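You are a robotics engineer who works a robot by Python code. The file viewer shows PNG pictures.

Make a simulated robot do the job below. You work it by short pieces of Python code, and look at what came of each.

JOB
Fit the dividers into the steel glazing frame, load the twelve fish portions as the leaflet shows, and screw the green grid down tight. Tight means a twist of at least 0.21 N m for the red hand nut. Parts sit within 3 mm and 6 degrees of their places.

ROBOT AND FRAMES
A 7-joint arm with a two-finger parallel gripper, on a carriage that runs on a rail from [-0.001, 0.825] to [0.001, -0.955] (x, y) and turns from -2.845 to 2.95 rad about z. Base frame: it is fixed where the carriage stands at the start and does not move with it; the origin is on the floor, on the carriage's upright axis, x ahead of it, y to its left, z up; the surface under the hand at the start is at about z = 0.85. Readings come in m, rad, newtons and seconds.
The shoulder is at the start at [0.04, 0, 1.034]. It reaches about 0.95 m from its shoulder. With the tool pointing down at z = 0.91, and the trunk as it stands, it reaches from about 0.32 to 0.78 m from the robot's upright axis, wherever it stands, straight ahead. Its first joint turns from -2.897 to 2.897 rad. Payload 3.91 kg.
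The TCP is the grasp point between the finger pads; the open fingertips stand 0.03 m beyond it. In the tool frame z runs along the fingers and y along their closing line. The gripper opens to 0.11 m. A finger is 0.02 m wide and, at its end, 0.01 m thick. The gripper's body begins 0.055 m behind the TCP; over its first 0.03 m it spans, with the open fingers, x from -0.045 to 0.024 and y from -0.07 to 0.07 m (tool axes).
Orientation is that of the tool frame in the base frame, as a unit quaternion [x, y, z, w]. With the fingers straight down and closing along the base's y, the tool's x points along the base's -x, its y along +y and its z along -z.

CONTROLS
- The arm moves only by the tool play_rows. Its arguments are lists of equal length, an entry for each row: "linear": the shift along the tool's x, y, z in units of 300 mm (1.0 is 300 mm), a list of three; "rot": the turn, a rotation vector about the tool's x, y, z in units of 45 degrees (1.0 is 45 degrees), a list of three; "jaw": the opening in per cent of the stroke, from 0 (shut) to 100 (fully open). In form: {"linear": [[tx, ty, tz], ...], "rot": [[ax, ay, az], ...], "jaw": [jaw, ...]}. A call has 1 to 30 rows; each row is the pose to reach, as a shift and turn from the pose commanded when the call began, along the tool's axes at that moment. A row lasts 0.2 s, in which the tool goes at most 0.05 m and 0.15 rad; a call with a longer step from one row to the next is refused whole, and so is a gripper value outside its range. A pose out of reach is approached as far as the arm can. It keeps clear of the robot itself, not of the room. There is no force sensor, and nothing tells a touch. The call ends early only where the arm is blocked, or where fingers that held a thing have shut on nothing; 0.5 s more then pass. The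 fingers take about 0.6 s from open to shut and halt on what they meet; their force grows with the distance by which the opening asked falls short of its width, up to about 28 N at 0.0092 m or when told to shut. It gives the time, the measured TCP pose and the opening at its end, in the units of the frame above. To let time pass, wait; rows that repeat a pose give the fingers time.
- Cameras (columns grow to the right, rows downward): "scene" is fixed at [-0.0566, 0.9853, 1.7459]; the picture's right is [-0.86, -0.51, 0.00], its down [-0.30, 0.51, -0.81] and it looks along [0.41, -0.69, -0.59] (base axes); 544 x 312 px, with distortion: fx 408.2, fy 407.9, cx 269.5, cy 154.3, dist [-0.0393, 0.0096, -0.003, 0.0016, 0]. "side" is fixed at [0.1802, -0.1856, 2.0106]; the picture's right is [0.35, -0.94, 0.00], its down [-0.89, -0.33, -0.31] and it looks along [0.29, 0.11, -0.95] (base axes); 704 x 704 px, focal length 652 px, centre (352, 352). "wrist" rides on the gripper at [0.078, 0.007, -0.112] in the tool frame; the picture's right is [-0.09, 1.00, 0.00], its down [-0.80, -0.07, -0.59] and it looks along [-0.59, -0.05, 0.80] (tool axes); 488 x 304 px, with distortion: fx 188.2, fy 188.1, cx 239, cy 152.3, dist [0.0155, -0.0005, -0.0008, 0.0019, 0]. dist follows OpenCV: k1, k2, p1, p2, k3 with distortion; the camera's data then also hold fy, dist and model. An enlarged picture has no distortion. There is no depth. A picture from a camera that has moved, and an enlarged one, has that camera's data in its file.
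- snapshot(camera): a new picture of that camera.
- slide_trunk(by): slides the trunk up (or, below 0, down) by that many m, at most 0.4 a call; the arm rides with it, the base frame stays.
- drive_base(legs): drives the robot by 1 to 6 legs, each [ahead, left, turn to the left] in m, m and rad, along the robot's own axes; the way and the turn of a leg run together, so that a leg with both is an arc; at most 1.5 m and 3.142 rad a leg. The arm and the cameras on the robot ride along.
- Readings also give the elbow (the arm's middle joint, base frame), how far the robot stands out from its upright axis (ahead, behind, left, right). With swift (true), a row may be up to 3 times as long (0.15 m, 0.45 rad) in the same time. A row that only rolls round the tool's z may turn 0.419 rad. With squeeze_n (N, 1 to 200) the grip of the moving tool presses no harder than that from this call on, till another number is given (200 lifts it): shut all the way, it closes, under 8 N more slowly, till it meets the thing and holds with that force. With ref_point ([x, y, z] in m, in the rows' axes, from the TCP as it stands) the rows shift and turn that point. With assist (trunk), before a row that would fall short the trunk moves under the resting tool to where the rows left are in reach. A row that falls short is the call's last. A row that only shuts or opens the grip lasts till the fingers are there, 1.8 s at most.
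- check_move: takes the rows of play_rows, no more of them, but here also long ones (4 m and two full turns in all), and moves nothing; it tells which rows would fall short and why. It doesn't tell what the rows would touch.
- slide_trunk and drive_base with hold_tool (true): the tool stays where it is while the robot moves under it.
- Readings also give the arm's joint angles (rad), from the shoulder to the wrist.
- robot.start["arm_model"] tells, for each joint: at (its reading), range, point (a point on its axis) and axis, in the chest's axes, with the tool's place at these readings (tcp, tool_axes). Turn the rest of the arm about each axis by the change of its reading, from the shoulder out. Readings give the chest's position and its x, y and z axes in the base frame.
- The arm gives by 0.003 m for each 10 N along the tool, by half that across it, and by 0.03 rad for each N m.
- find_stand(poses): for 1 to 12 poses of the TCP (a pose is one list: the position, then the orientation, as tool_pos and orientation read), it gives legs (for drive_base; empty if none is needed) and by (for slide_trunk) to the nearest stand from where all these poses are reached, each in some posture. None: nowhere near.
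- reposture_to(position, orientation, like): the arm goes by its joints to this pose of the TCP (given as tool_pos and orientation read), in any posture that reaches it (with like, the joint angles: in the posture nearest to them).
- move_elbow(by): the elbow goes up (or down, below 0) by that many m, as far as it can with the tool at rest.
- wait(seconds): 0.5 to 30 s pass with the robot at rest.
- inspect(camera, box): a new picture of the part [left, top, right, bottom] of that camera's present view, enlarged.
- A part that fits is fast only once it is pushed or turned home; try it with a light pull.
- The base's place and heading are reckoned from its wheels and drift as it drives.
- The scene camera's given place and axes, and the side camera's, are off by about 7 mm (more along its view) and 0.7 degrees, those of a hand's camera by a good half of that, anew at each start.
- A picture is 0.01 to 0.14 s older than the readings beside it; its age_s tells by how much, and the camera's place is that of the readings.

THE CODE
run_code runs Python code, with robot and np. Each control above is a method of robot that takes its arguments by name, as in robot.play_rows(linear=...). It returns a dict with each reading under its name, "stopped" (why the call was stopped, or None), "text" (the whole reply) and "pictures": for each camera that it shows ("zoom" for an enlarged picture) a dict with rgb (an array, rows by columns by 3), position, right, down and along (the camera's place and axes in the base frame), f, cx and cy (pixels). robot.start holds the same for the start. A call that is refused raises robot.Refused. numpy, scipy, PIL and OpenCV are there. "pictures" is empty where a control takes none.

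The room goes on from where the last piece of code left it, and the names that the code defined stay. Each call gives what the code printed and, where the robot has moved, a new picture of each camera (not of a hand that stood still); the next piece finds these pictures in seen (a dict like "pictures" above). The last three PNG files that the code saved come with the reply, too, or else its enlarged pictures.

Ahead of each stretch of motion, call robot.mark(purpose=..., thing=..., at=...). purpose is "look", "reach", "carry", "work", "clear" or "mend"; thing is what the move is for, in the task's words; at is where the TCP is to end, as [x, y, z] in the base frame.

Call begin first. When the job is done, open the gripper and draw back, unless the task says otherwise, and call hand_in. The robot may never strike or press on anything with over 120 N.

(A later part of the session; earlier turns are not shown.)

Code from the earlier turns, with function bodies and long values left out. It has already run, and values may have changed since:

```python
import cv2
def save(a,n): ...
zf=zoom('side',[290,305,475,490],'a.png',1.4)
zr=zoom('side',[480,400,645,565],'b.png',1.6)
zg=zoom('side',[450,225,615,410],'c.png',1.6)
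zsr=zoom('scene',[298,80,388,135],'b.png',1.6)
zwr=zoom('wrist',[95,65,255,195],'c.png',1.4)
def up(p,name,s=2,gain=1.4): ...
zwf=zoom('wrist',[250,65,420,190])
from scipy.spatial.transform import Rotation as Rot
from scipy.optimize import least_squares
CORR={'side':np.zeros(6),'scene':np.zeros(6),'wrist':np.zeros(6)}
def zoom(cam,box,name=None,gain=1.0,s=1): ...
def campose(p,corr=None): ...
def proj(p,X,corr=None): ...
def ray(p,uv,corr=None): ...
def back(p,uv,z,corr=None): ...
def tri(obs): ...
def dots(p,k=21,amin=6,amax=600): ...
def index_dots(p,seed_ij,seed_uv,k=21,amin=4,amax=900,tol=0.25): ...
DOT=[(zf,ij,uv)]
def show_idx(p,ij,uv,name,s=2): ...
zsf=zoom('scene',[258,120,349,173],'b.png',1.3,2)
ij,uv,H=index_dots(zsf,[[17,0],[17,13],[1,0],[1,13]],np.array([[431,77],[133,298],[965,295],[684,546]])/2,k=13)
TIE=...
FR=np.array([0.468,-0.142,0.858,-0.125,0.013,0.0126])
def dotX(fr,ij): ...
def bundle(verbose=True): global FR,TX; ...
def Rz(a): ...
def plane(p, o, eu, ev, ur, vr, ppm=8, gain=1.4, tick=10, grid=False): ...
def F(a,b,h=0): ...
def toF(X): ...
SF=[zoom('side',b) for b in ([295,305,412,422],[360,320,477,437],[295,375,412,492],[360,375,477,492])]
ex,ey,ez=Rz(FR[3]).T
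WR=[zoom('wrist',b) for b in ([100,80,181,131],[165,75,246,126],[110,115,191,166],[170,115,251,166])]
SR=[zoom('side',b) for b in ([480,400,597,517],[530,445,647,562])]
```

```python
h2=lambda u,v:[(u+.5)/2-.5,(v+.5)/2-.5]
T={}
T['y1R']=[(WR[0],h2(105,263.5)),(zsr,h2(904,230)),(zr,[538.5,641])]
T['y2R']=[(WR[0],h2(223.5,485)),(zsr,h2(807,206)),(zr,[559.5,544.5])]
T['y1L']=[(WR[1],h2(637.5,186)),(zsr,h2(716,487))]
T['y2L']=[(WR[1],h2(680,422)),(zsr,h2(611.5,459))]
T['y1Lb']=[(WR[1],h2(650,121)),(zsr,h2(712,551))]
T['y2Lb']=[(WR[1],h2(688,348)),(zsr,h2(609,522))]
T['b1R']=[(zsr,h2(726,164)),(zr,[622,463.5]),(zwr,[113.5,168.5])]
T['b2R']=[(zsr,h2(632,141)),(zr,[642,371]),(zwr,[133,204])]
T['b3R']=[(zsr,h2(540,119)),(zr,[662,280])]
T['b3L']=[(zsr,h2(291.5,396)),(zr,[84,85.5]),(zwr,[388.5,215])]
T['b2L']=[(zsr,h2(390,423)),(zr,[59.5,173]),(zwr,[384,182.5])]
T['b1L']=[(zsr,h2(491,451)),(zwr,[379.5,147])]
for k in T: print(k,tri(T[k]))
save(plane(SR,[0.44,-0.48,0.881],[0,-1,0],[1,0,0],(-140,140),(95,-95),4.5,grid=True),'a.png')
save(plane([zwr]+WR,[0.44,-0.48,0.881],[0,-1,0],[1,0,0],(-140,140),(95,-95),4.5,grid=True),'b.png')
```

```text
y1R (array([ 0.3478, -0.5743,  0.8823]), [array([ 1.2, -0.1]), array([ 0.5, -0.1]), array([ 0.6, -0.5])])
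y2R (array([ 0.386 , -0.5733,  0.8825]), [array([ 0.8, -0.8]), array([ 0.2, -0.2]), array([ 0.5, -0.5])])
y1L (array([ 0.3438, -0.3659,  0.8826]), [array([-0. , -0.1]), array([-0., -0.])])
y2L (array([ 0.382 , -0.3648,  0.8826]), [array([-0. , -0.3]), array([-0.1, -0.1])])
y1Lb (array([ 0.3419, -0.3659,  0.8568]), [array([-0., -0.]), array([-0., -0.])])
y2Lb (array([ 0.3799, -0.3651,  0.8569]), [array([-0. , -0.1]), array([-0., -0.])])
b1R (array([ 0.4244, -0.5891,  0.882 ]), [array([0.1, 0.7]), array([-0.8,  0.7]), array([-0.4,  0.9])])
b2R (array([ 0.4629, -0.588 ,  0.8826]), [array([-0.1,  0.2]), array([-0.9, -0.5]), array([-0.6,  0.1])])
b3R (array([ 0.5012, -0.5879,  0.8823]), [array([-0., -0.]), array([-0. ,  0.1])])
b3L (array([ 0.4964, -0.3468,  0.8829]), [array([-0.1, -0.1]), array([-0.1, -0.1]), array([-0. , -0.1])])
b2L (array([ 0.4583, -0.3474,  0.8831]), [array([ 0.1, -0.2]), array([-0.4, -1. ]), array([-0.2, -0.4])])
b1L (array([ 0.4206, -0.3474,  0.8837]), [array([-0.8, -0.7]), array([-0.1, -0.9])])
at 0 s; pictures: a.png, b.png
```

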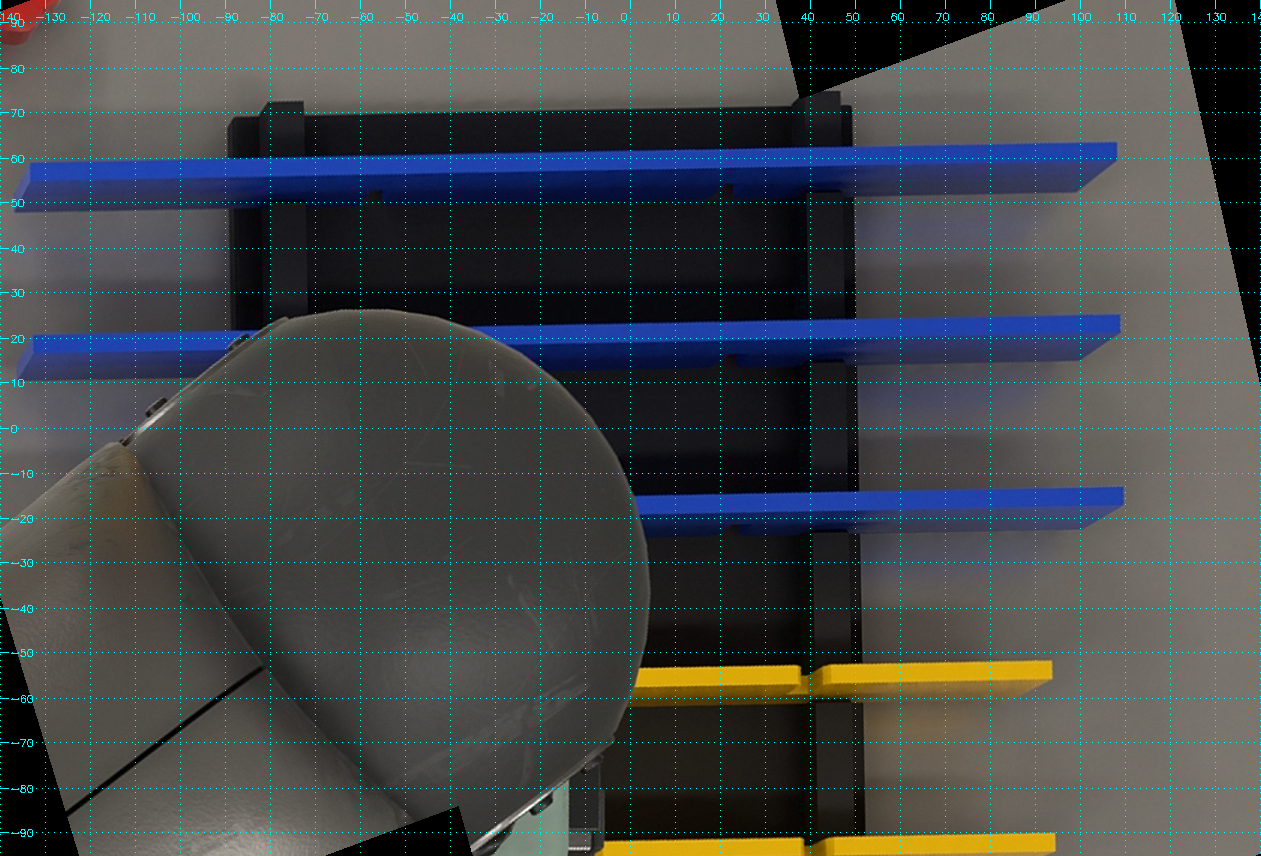

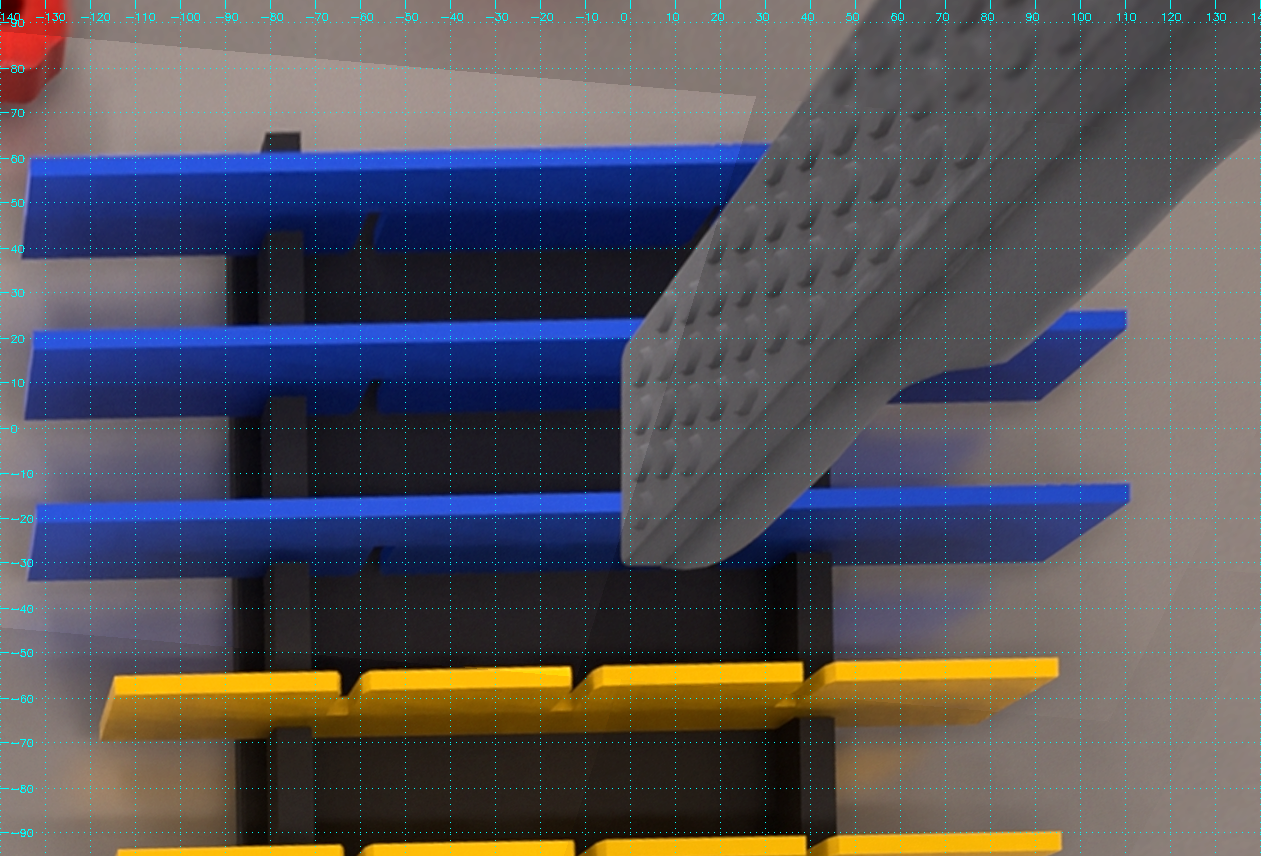

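```python
zt=zoom('side',[45,150,330,435],'a.png',1.4,2)
zst=zoom('scene',[130,150,310,280],'b.png',1.3,2)
zs2=zoom('scene',[220,185,311,270],'c.png',1.3,2)
```

```text
at 0 s; pictures: a.png, b.png, c.png
```

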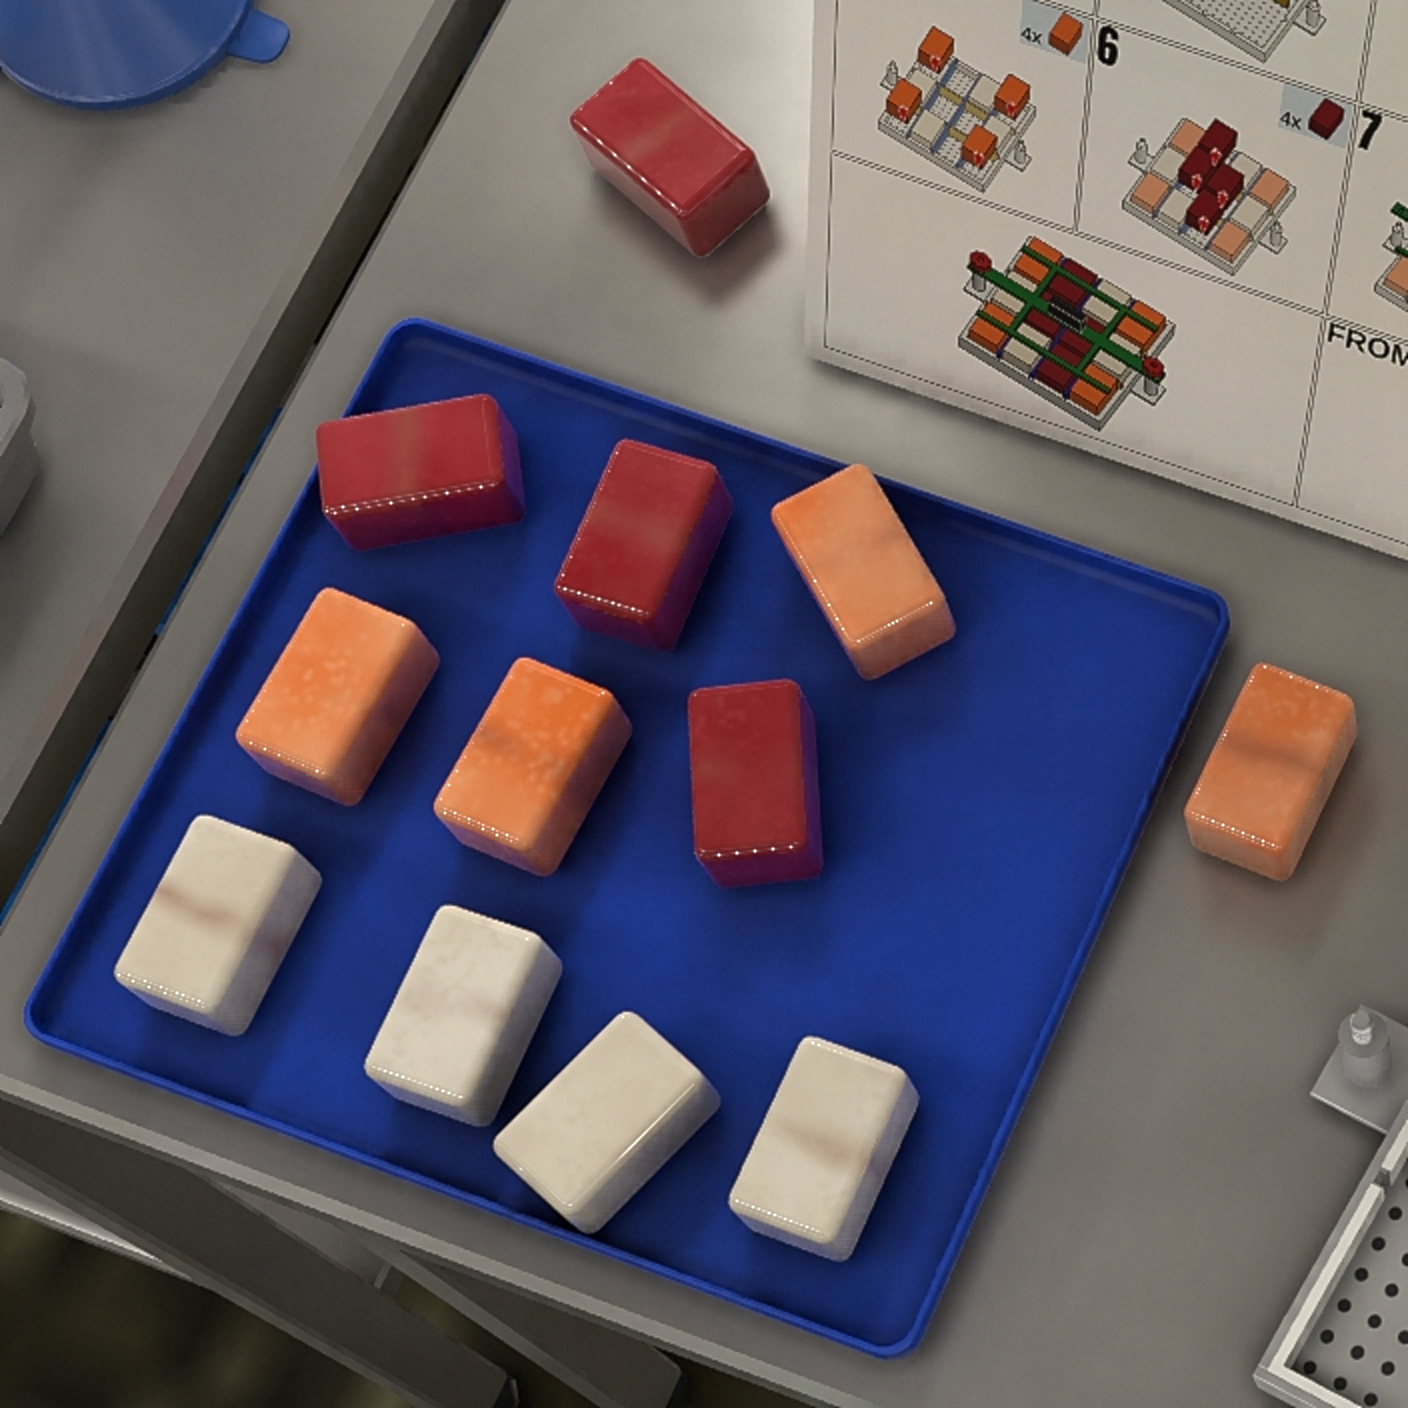

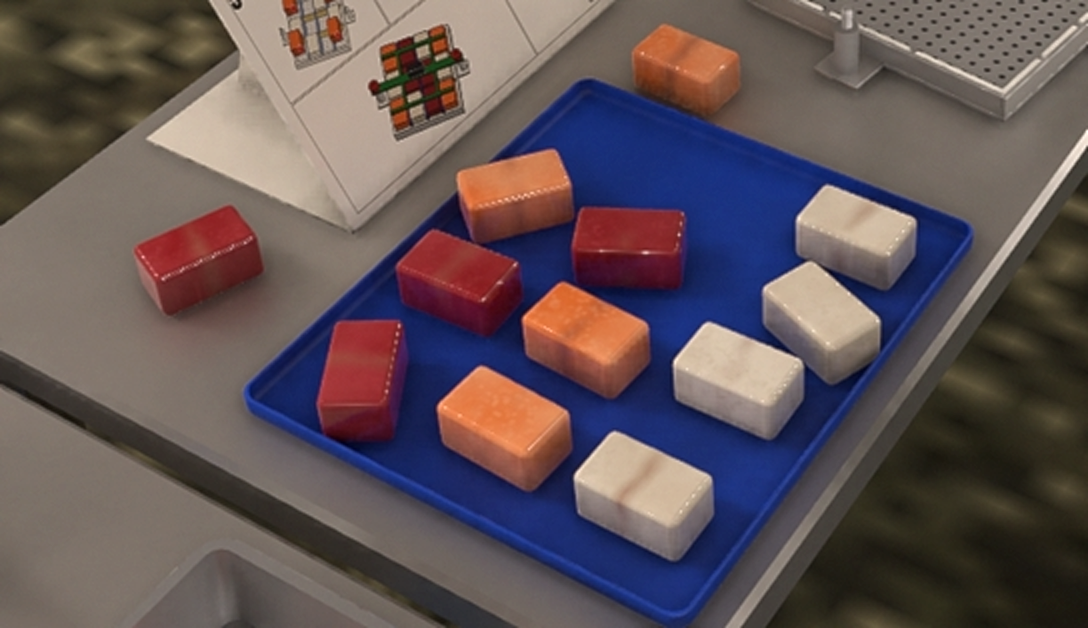

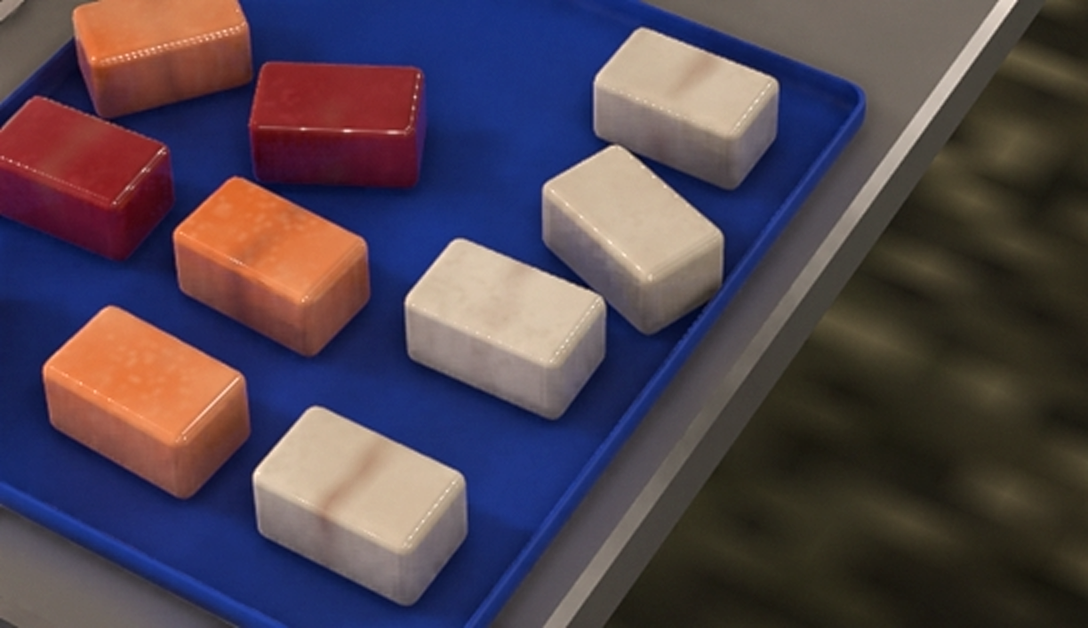

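```python
R0=np.diag([-1.,1,-1])
def RY(deg): return Rz(np.radians(deg))@R0
ST={'r':robot.start}
print({k:robot.start[k] for k in ('tool_pos','orientation','gripper_width')})
def meas(r=None):
    r=r or ST['r']; return np.array(r['tool_pos'],float),Rot.from_quat(r['orientation']).as_matrix()
CMD={'p':meas()[0],'R':R0.copy(),'j':110.}
def path(wps,v=0.22,w=0.68,blend=0.03,acc=0.6,nmin=1):
    # wps: list of (pos,R,jaw_mm[,speed]); smooth path through them, sampled at 0.2 s
    P=[CMD['p']];Rs=[CMD['R']];J=[CMD['j']];V=[]
    for q in wps:
        P.append(np.array(q[0],float) if q[0] is not None else P[-1]); Rs.append(q[1] if q[1] is not None else Rs[-1]); J.append(q[2] if q[2] is not None else J[-1]); V.append(q[3] if len(q)>3 else v)
    Tm=[0]
    for i in range(len(wps)):
        d=np.linalg.norm(P[i+1]-P[i]); a=Rot.from_matrix(Rs[i].T@Rs[i+1]).magnitude()
        Tm.append(Tm[-1]+max(d/V[i],a/w,0.05))
    Tm=np.array(Tm)
    def at(t):
        t=min(max(t,0),Tm[-1]); i=min(np.searchsorted(Tm,t,side='right')-1,len(wps)-1); s=(t-Tm[i])/(Tm[i+1]-Tm[i])
        return P[i]+(P[i+1]-P[i])*s, Rs[i]@Rot.from_rotvec(Rot.from_matrix(Rs[i].T@Rs[i+1]).as_rotvec()*s).as_matrix(), J[i]+(J[i+1]-J[i])*s
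    sm=min(0.4,Tm[-1]); tot=Tm[-1]+sm; n=max(nmin,int(np.ceil(tot/0.2-1e-6))); rows=[]
    for k in range(1,n+1):
        S=[at(t) for t in np.linspace(tot*k/n-sm,tot*k/n,15)]
        rows.append((np.mean([s[0] for s in S],0),Rot.from_matrix(np.array([s[1] for s in S])).mean().as_matrix(),np.mean([s[2] for s in S])))
    return rows
def enc(rows):
    return dict(linear=[list(map(float,CMD['R'].T@(p-CMD['p'])/0.3)) for p,R,j in rows],
                rot=[list(map(float,Rot.from_matrix(CMD['R'].T@R).as_rotvec()/(np.pi/4))) for p,R,j in rows],
                jaw=[float(np.clip(j/1.1,0,100)) for p,R,j in rows])
def report():
    r=ST['r'];p,R=meas()
    print('t',r['time'],'stopped',r['stopped'],'pos',p,'err mm',np.round((p-CMD['p'])*1e3,1),'rot err mrad',np.round(Rot.from_matrix(R@CMD['R'].T).as_rotvec()*1e3,1),'w',r['gripper_width'],'q',r['joint angles'],'elbow',r['elbow'],'chest',r['chest position'])
def play(rows,quiet=False,**kw):
    for i in range(0,len(rows),30):
        ch=rows[i:i+30]; r=robot.play_rows(**enc(ch),**kw); ST['r']=r
        CMD.update(p=ch[-1][0].copy(),R=ch[-1][1].copy(),j=ch[-1][2])
        if r['stopped']: print(r['text']); report(); raise RuntimeError('stopped')
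    if not quiet: report()
    return r
def go(wps,v=0.22,w=0.68,nmin=1,quiet=False,**kw): return play(path(wps,v,w,nmin=nmin),quiet,**kw)
def chk(poses): print(robot.check_move(**enc([(np.array(p),R,50) for p,R in poses]))['text'])
chk([([0.346,-0.470,0.95],RY(-88.9)),([0.346,-0.470,0.895],RY(-88.9)),([0.51,-0.148,0.895],RY(-97.4)),([0.43,-0.138,0.895],RY(-97.4)),([0.499,-0.467,0.895],RY(-88.9)),([0.47,-0.143,0.895],RY(-7.4))])
WF=[zoom('wrist',b) for b in ([120,110,201,161],[285,105,366,156])]
save(np.vstack([np.clip(cv2.resize(p['rgb'],None,fx=2,fy=2)*1.5,0,255).astype(np.uint8) for p in WF]),'a.png')
W0=zoom('wrist',[0,0,488,304])
```

```text
{'tool_pos': [0.3165, -0.3248, 1.1134], 'orientation': [0.0, 1.0, 0.0, -0.001], 'gripper_width': 0.1101}
every row is in reach
at 0 s; pictures: scene, wrist, side, a.png
```

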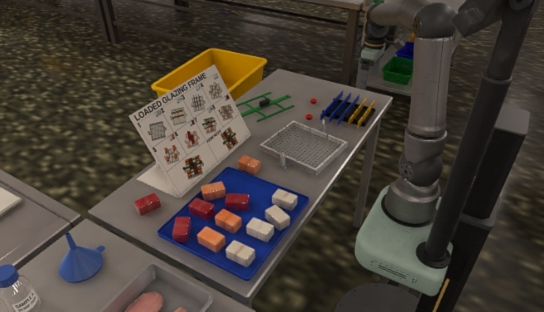

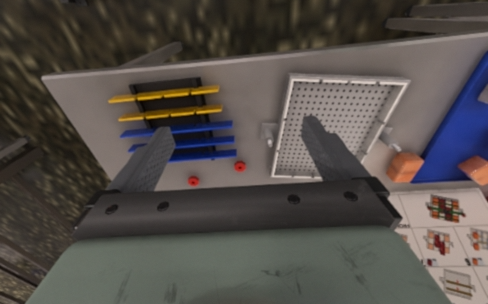

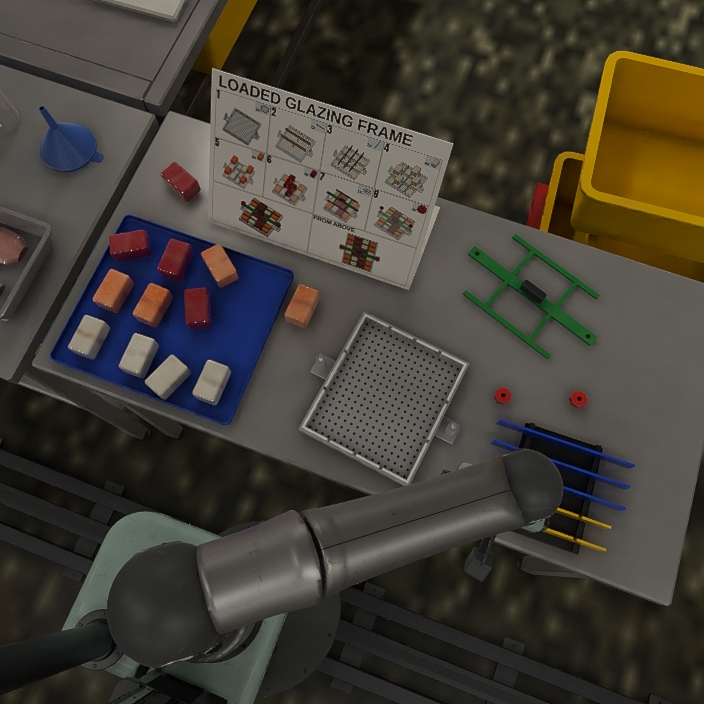

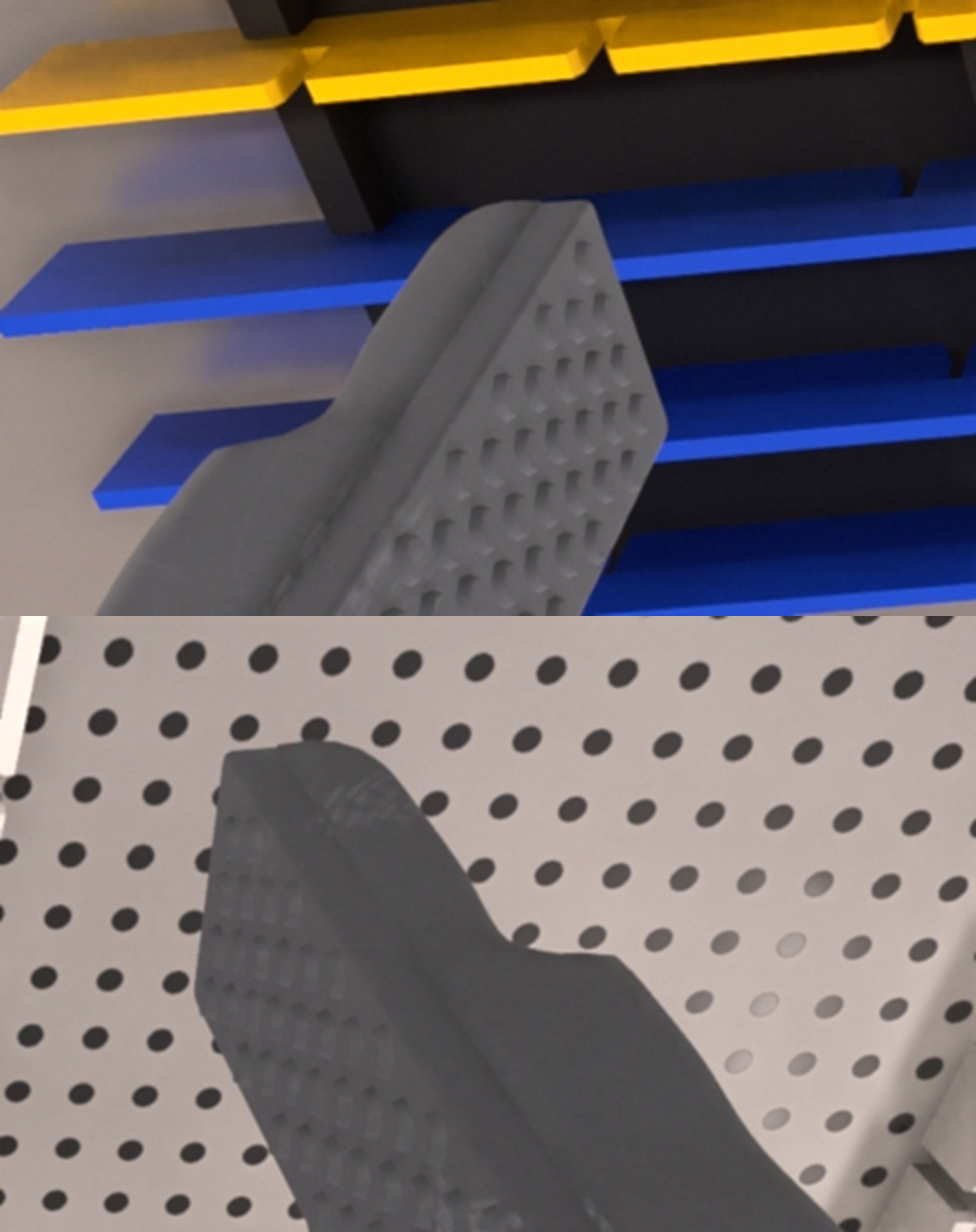

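```python
# wrist camera in tool frame (nominal)
Rw,tw=campose(W0,{'wrist':np.zeros(6)})
RC_T=R0.T@Rw; TC_T=np.array([0.078,0.007,-0.112])
def tooled(p):
    q=dict(p); q['position']=TC_T; q['right'],q['down'],q['along']=RC_T.T; return q
for p,uv,y in ((WF[0],h2(592,202),-.055),(WF[0],h2(669,430),-.055),(WF[1],h2(226,136),.055),(WF[1],h2(195,380),.055)):
    print(back(tooled(p),uv,0.03),back(tooled(p),uv,0.03,{'wrist':np.zeros(6)}))
CMD['p']=np.array([0.315,-0.325,1.1134])
LOG=[]
robot.mark(purpose='reach',thing='yellow divider',at=[0.346,-0.470,0.897])
r=go([([0.346,-0.470,0.945],RY(-88.9),26)])
```

```text
[[ 0.0066 -0.0594  0.03  ]] [[ 0.0054 -0.0592  0.03  ]]
[[-0.013  -0.0596  0.03  ]] [[-0.0142 -0.0594  0.03  ]]
[[0.0066 0.0537 0.03  ]] [[0.0052 0.0535 0.03  ]]
[[-0.0129  0.0537  0.03  ]] [[-0.0143  0.0534  0.03  ]]
t 3.5 stopped None pos [ 0.3457 -0.4688  0.9447] err mm [-0.3  1.2 -0.3] rot err mrad [ 0.   0.  -2.2] w 0.0249 q [0.606, 0.663, -0.562, 1.592, 0.4, 1.004, 0.265] elbow [0.241, -0.1652, 1.3132] chest [0.0001, -0.0014, 1.0343]
at 3 s; pictures: scene, wrist, side
```

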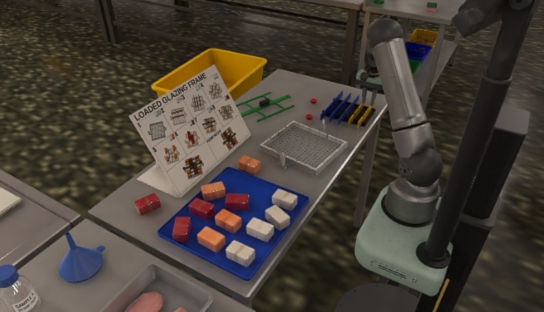

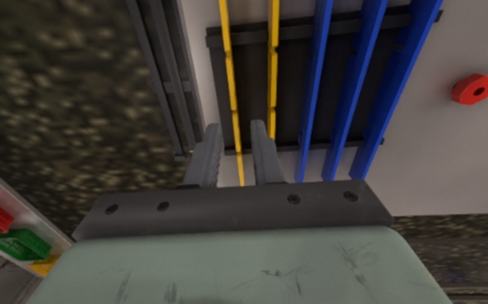

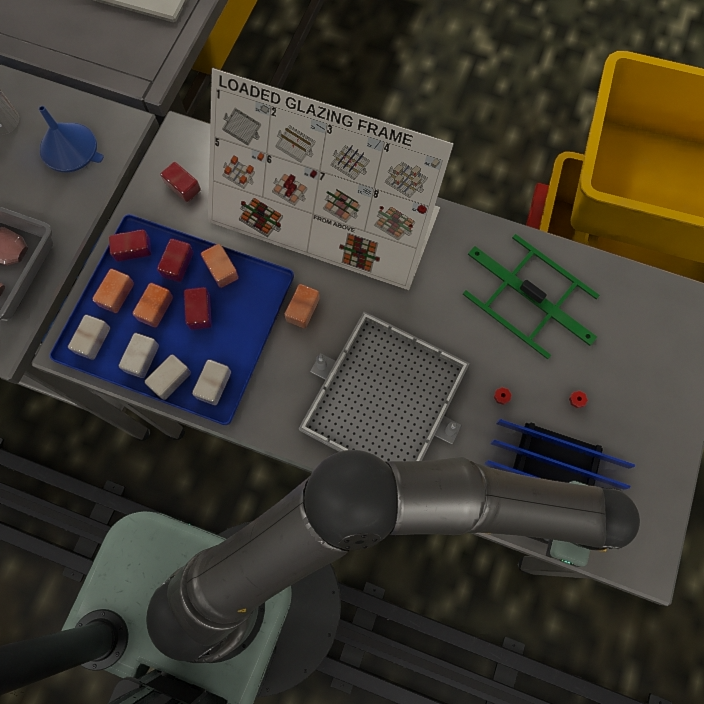

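```python
def log():
    w=zoom('wrist',[0,0,488,304]); Rw,tw=campose(w,{'wrist':np.zeros(6)})
    Rt=Rw@RC_T.T
    e=dict(cmd=(CMD['p'].copy(),CMD['R'].copy()),meas=meas(),cam=(tw-Rt@TC_T,Rt),q=ST['r']['joint angles'],w=w); LOG.append(e)
    print('cam-derived err',(e['cam'][0]-CMD['p'])*1e3,Rot.from_matrix(Rt@CMD['R'].T).as_rotvec()*1e3)
    return e
AM=robot.start['arm_model']
def fk(q):
    p=np.array(AM['tcp']);R=np.array(AM['tool_axes']).T
    for i in range(6,-1,-1):
        a=np.array(AM['axis'][i]);a=a/np.linalg.norm(a);M=Rot.from_rotvec(a*(q[i]-AM['at'][i])).as_matrix();o=np.array(AM['point'][i])
        p=o+M@(p-o);R=M@R
    return p,R
print(fk(ST['r']['joint angles'])[0]+[0,0,1.0343])
e=log()
A1=zoom('wrist',[180,0,340,100],'a.png',1.5,2)
A2=zoom('wrist',[180,100,340,200],'b.png',1.5,2)
A3=zoom('wrist',[328,60,488,200])
A4=zoom('scene',[315,75,406,130],'c.png',1.6,2)
```

```text
[ 0.3451 -0.4696  0.945 ]
cam-derived err [-0.8122  1.0506 -0.5535] [ 0.5964 -1.2776 -0.6915]
at 3 s; pictures: a.png, b.png, c.png
```

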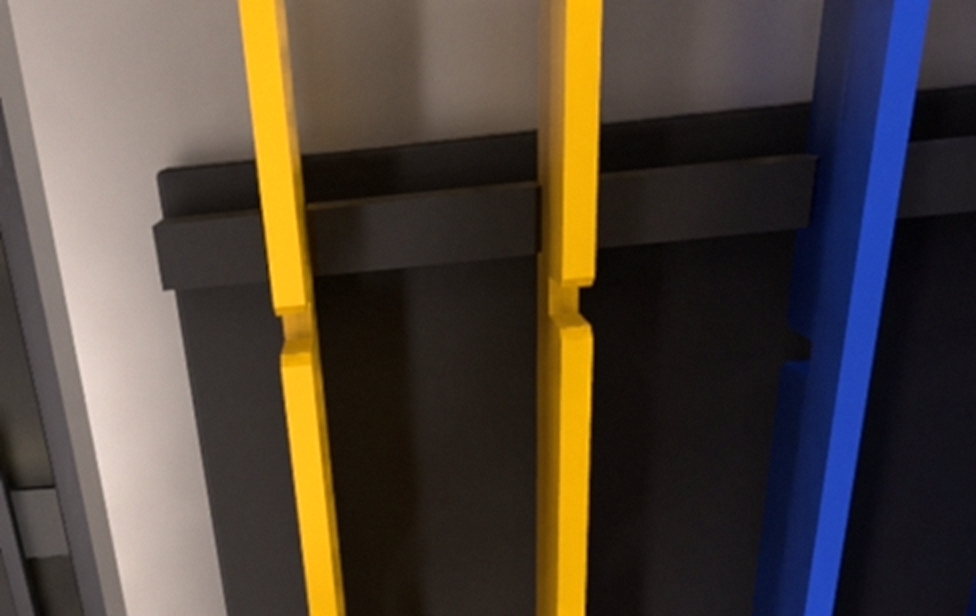

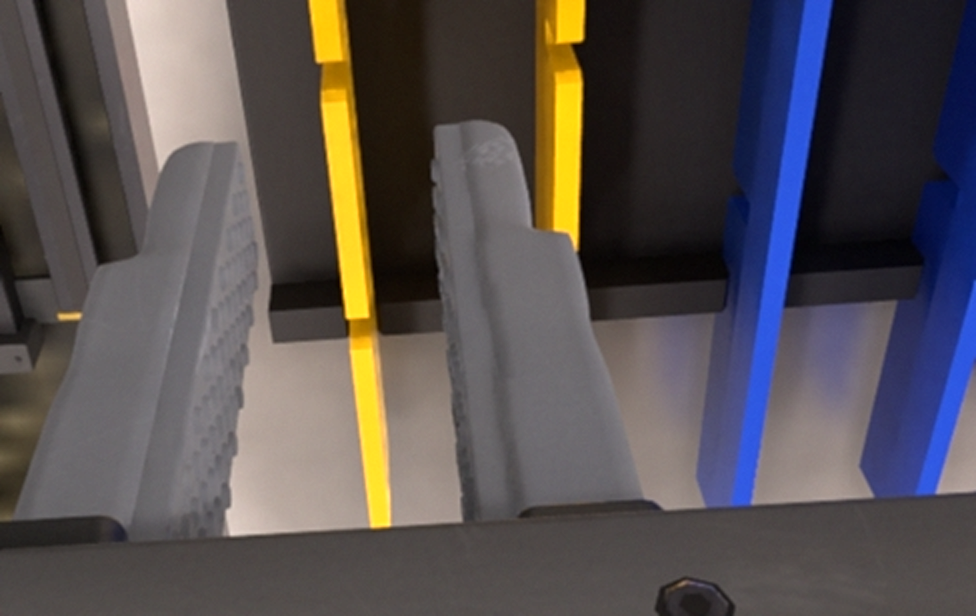

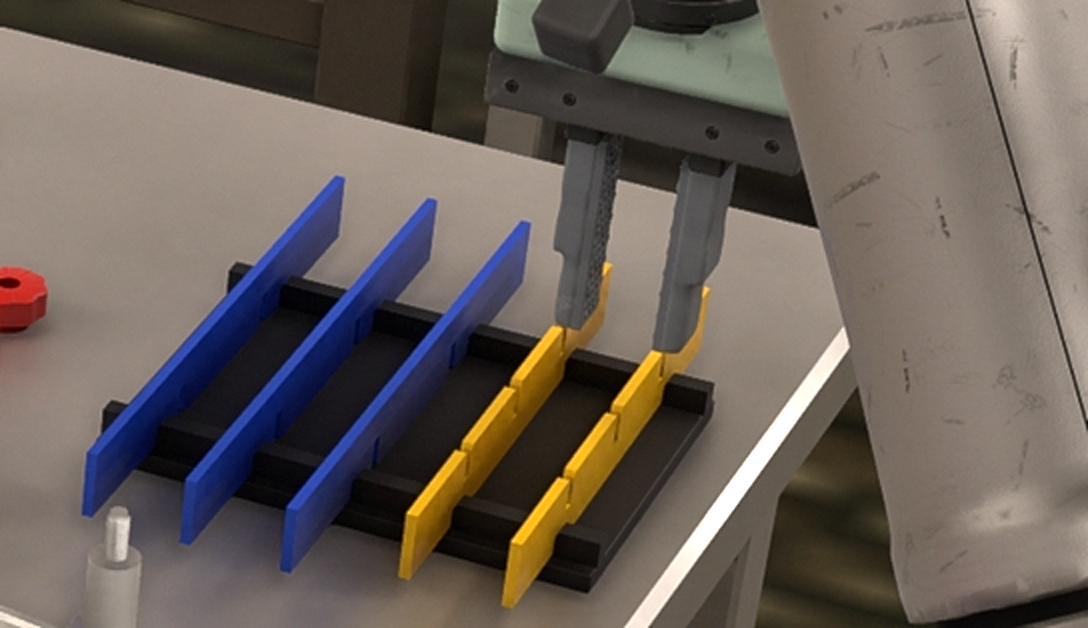

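```python
PAR={};PRI={};OBS=[]
def par(k,v,sd=None,mean=None):
    PAR[k]=np.atleast_1d(np.array(v,float))
    if sd is not None: PRI[k]=(np.atleast_1d(np.array(v if mean is None else mean,float)),np.array(sd,float))
sg=np.r_[.005,.005,.009,.008,.008,.008]
for k in ('side','scene'): par(k,CORR[k],sg,np.zeros(6))
par('wrist',CORR['wrist'],sg*.6,np.zeros(6))
STN={}
def station(k,p,R,sd=(.0006,.0015)):
    STN[k]=(np.array(p),np.array(R)); par(k,np.zeros(6),[sd[0]]*3+[sd[1]]*3)
def stpose(k,P=None):
    d=(P or PAR)[k]; return STN[k][0]+d[:3],Rot.from_rotvec(d[3:]).as_matrix()@STN[k][1]
def campose(p,corr=None):
    P=corr or PAR; c=P[p['cam']]
    if 'st' in p and p['st'] in P:
        t,R=stpose(p['st'],P); t=t+R@TC_T; R=R@RC_T
    else:
        if 'Rn' not in p:
            u,_,vt=np.linalg.svd(np.array([p['right'],p['down'],p['along']]).T); p['Rn']=u@vt
        R=p['Rn']; t=np.array(p['position'])
    return R@Rot.from_rotvec(c[3:]).as_matrix(), t+R@c[:3]
def tooled(p):
    q={k:v for k,v in p.items() if k not in('st',)}; q['position']=TC_T; q['Rn']=RC_T; return q
def obs(p,fn,uv,sd=0.6,name=''): OBS.append((p,fn,np.atleast_2d(np.array(uv,float)),sd,name))
def solve(keys=None,show=(),resid=False,O=None):
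    keys=keys or list(PAR); O=O if O is not None else OBS; idx=np.cumsum([0]+[len(PAR[k]) for k in keys])
    def un(x):
        P=dict(PAR); P.update({k:x[idx[i]:idx[i+1]] for i,k in enumerate(keys)}); return P
    def res(x):
        P=un(x)
        return np.concatenate([(P[k]-m)/s for k,(m,s) in PRI.items() if k in keys]+[((proj(p,fn(P),P)-uv)/sd).ravel() for p,fn,uv,sd,_ in O])
    s=least_squares(res,np.concatenate([PAR[k] for k in keys]),x_scale=1e-3,max_nfev=12); PAR.update(un(s.x))
    sd=np.sqrt(np.abs(np.diag(np.linalg.pinv(s.jac.T@s.jac))))
    for i,k in enumerate(keys):
        if k in show: print(k,np.round(PAR[k]*1e3,2),'+-',np.round(sd[idx[i]:idx[i+1]]*1e3,2))
    if resid:
        for p,fn,uv,sd_,n in O:
            e=proj(p,fn(PAR))-uv; print(n,p['cam'],np.round(e if len(e)<7 else np.abs(e).mean(0),1).tolist())
station('s0',[0.315,-0.325,1.1134],R0); station('s1',[0.3457,-0.4695,0.9448],RY(-88.94))
for p in [zwf,zwr,W0]+WR+WF: p['st']='s0'
for p in (A1,A2,A3): p['st']='s1'
par('fr',FR)
for p,ij,uv in DOT: obs(p,lambda P,ij=ij[::3]:dotX(P['fr'],ij),uv[::3],0.2,'dots')
for k in TIE:
    par(k,TX[k])
    for p,uv in TIE[k]: obs(p,lambda P,k=k:P[k],uv,0.7,k)
# dividers: centre x,y, angle; common: top z, Ly/2, Lb/2, notch pitch, notch half width
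for k in ('y1','y2','b1','b2','b3'):
    a,b=tri(T[k+'L'])[0],tri(T[k+'R'])[0]; par(k,[(a[0]+b[0])/2,(a[1]+b[1])/2,np.arctan2(a[1]-b[1],a[0]-b[0])])
par('dv',[0.8826,0.1042,0.1205,0.0512,0.0036])
def dvp(P,k,e=0,n=0,h=0):
    d=P['dv'];s=e*d[1 if k[0]=='y' else 2]+n*d[3]+h*d[4];c=P[k]
    return np.array([c[0]+s*np.cos(c[2]),c[1]+s*np.sin(c[2]),d[0]])
for k in T:
    if len(k)==3:
        for p,uv in T[k]: obs(p,lambda P,k=k:dvp(P,k[:2],1 if k[2]=='L' else -1),uv,0.6,k)
for p,k,n,h,u,v in [(A1,'y1',1,1,289,306),(A1,'y1',1,-1,297,353),(A1,'y2',1,1,578,279),(A1,'y2',1,-1,576,326),(A2,'y1',0,1,327,62),(A2,'y1',0,-1,332,90),(A2,'y1',-1,1,355,318),(A2,'y1',-1,-1,361,336),(A2,'y2',0,1,570,42),(A2,'y2',0,-1,569,70),
     (WR[0],'y1',-1,-1,409,232),(WR[0],'y1',-1,1,452,227),(WR[0],'y1',0,-1,727,198),(WR[0],'y1',0,1,773,193),(WR[1],'y1',1,-1,274,225),(WR[1],'y1',1,1,320,220)]:
    obs(p,lambda P,k=k,n=n,h=h:dvp(P,k,0,n,h),h2(u,v),0.7,'notch')
# finger corners: half width, z, extra half gap
par('fg',[0.0095,0.03,0.0],[0.001,0.001,0.0007])
def fgp(P,st,sx,sy,w):
    t,R=stpose(st,P);f=P['fg'];return t+R@np.array([sx*f[0],sy*(w/2+f[2]),f[1]])
for p,st,sx,sy,w,u,v in [(WF[0],'s0',1,-1,.11,592,202),(WF[0],'s0',-1,-1,.11,669,430),(WF[1],'s0',1,1,.11,226,136),(WF[1],'s0',-1,1,.11,195,380),(A2,'s1',1,-1,.0255,237,142),(A2,'s1',1,1,.0255,434,125),
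      (A4,'s1',1,1,.0255,580,330),(A4,'s1',1,-1,.0255,653,349)]:
    obs(p,lambda P,a=(st,sx,sy,w):fgp(P,*a),h2(u,v),1.5,'finger')
d=dots(A3,31,20,900); print(d, proj(A3,PAR['nutL']))
solve(show=('side','scene','wrist','s0','s1','fr','dv','fg','y1','y2'),resid=True)
```

```text
[[456.6872  39.9147 158.    ]
 [419.4229  55.5878 106.    ]
 [466.7711  71.6113 266.    ]
 [158.9751 149.2249  25.    ]
 [202.6205 172.5788 794.    ]
 [264.6233 178.6717  90.    ]
 [142.2846 232.5479 428.    ]
 [ 32.6374 270.1231  99.    ]] [[ 631.8476 -374.3662]]
side [-0.16 -1.83  7.64 -0.77  0.68  3.38] +- [1.91 1.89 2.85 1.49 1.64 1.74]
scene [-0.    1.14  5.48 -5.33 -0.34  5.22] +- [2.79 1.47 4.5  0.39 1.49 1.12]
wrist [ 2.28 -3.49 -1.37  1.72  1.62 -1.28] +- [0.33 0.63 1.01 1.6  1.79 1.4 ]
s0 [-0.29  0.3  -0.22  0.17  0.63 -0.32] +- [0.49 0.47 0.51 1.37 1.4  1.2 ]
s1 [ 0.26 -0.3   0.27 -0.65 -0.06  0.43] +- [0.5  0.48 0.51 1.46 1.48 1.26]
fr [ 469.02 -141.42  856.01 -129.85   12.96   12.52] +- [0.83 0.86 1.4  1.81 0.04 0.04]
y1 [ 343.87 -466.16 1588.64] +- [0.5  0.58 1.97]
y2 [ 382.   -465.41 1589.27] +- [0.54 0.6  2.08]
dv [883.18 103.61 119.71  51.04   2.97] +- [1.36 0.32 0.37 0.2  0.05]
fg [ 9.67 29.66  0.76] +- [0.12 0.95 0.23]
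dots side [0.0, 0.0]
dots wrist [0.0, 0.0]
dots scene [0.0, 0.0]
nutL side [[-0.3, 0.4]]
nutL scene [[-0.2, 0.2]]
nutL wrist [[-0.6, 1.0]]
nutR side [[0.1, 0.1]]
nutR scene [[-0.1, -0.1]]
nutR wrist [[0.3, -0.1]]
y1R wrist [[0.3, 0.0]]
y1R scene [[0.6, -0.2]]
y1R side [[0.1, -0.1]]
y2R wrist [[0.3, -0.2]]
y2R scene [[0.1, -0.2]]
y2R side [[0.4, -0.3]]
y1L wrist [[0.5, 0.1]]
y1L scene [[-0.0, -0.0]]
y2L wrist [[-0.4, 0.1]]
y2L scene [[-0.1, -0.3]]
b1R scene [[-0.1, 0.2]]
b1R side [[-0.6, 0.3]]
b1R wrist [[-0.7, 1.5]]
b2R scene [[-0.0, 0.1]]
b2R side [[-0.0, -0.1]]
b2R wrist [[-1.1, 0.3]]
b3R scene [[-0.1, -0.2]]
b3R side [[-0.2, 0.0]]
b3L scene [[-0.1, -0.0]]
b3L side [[0.1, 0.0]]
b3L wrist [[-0.1, -0.1]]
b2L scene [[0.2, 0.2]]
b2L side [[-0.3, -0.5]]
b2L wrist [[-0.3, -0.5]]
b1L scene [[-0.8, -0.1]]
b1L wrist [[-0.8, -1.0]]
notch wrist [[0.4, -0.1]]
notch wrist [[-0.9, 0.8]]
notch wrist [[-0.1, -0.9]]
notch wrist [[0.3, 0.7]]
notch wrist [[0.9, -1.9]]
notch wrist [[0.2, 1.2]]
notch wrist [[0.9, -1.3]]
notch wrist [[-0.8, 2.4]]
notch wrist [[-0.4, -1.8]]
notch wrist [[-0.3, 1.6]]
notch wrist [[1.3, -0.4]]
notch wrist [[-1.7, 0.1]]
notch wrist [[2.6, -0.4]]
notch wrist [[-1.6, 0.1]]
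notch wrist [[1.6, -0.3]]
notch wrist [[-2.3, 0.1]]
finger wrist [[-0.5, 0.0]]
finger wrist [[0.4, -0.2]]
finger wrist [[-0.5, -0.3]]
finger wrist [[-0.4, -0.1]]
finger wrist [[0.1, -0.2]]
finger wrist [[0.8, 0.6]]
finger scene [[-0.2, -0.8]]
finger scene [[-0.1, -1.0]]
at 3 s; pictures: none, as the robot has not moved
```

```python
print(proj(A3,PAR['nutR']))
obs(A3,lambda P:P['nutR'],[466.8,71.6],1.5,'nutR')
solve(show=('wrist','s1','fr','dv','fg','y1','y2'))
c=PAR['y1']; yaw=np.degrees(c[2])-180; print(c,yaw)
robot.mark(purpose='reach',thing='yellow divider',at=[float(c[0]),float(c[1]),0.895])
rows=path([([c[0],c[1],0.925],RY(yaw),22),([c[0],c[1],0.895],None,18)],v=0.1)
rows+= [(rows[-1][0],rows[-1][1],0)]
play(rows)
e=log()
B1=zoom('wrist',[170,0,330,100],'a.png',1.5,2)
B2=zoom('wrist',[170,90,330,190],'b.png',1.5,2)
B4=zoom('scene',[315,80,406,135],'c.png',1.6,2)
```

```text
[[465.9412  69.8927]]
wrist [ 2.33 -3.5  -1.35  1.65  1.3  -1.42] +- [0.31 0.63 1.01 1.59 1.71 1.39]
s1 [ 0.26 -0.3   0.27 -0.63  0.3   0.64] +- [0.5  0.48 0.51 1.46 1.4  1.22]
fr [ 469.05 -141.48  856.05 -130.08   12.96   12.51] +- [0.83 0.86 1.4  1.8  0.04 0.04]
y1 [ 343.85 -466.16 1588.46] +- [0.49 0.58 1.96]
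y2 [ 381.96 -465.4  1589.1 ] +- [0.54 0.59 2.07]
dv [883.21 103.6  119.7   51.03   2.96] +- [1.36 0.32 0.37 0.19 0.05]
fg [ 9.67 29.66  0.75] +- [0.12 0.95 0.23]
[ 0.3438 -0.4662  1.5885] -88.98795580357
t 5.2 stopped None pos [ 0.344  -0.4665  0.894 ] err mm [ 0.2 -0.3 -1. ] rot err mrad [ 0.   0.  -0.7] w 0.0035 q [0.625, 0.723, -0.525, 1.642, 0.438, 0.897, 0.234] elbow [0.2545, -0.1782, 1.3001] chest [0.0001, -0.0014, 1.0343]
cam-derived err [-0.4485  0.8976 -0.0433] [0.5826 0.391  2.1092]
at 5 s; pictures: scene, wrist, side, a.png, b.png, c.png
```

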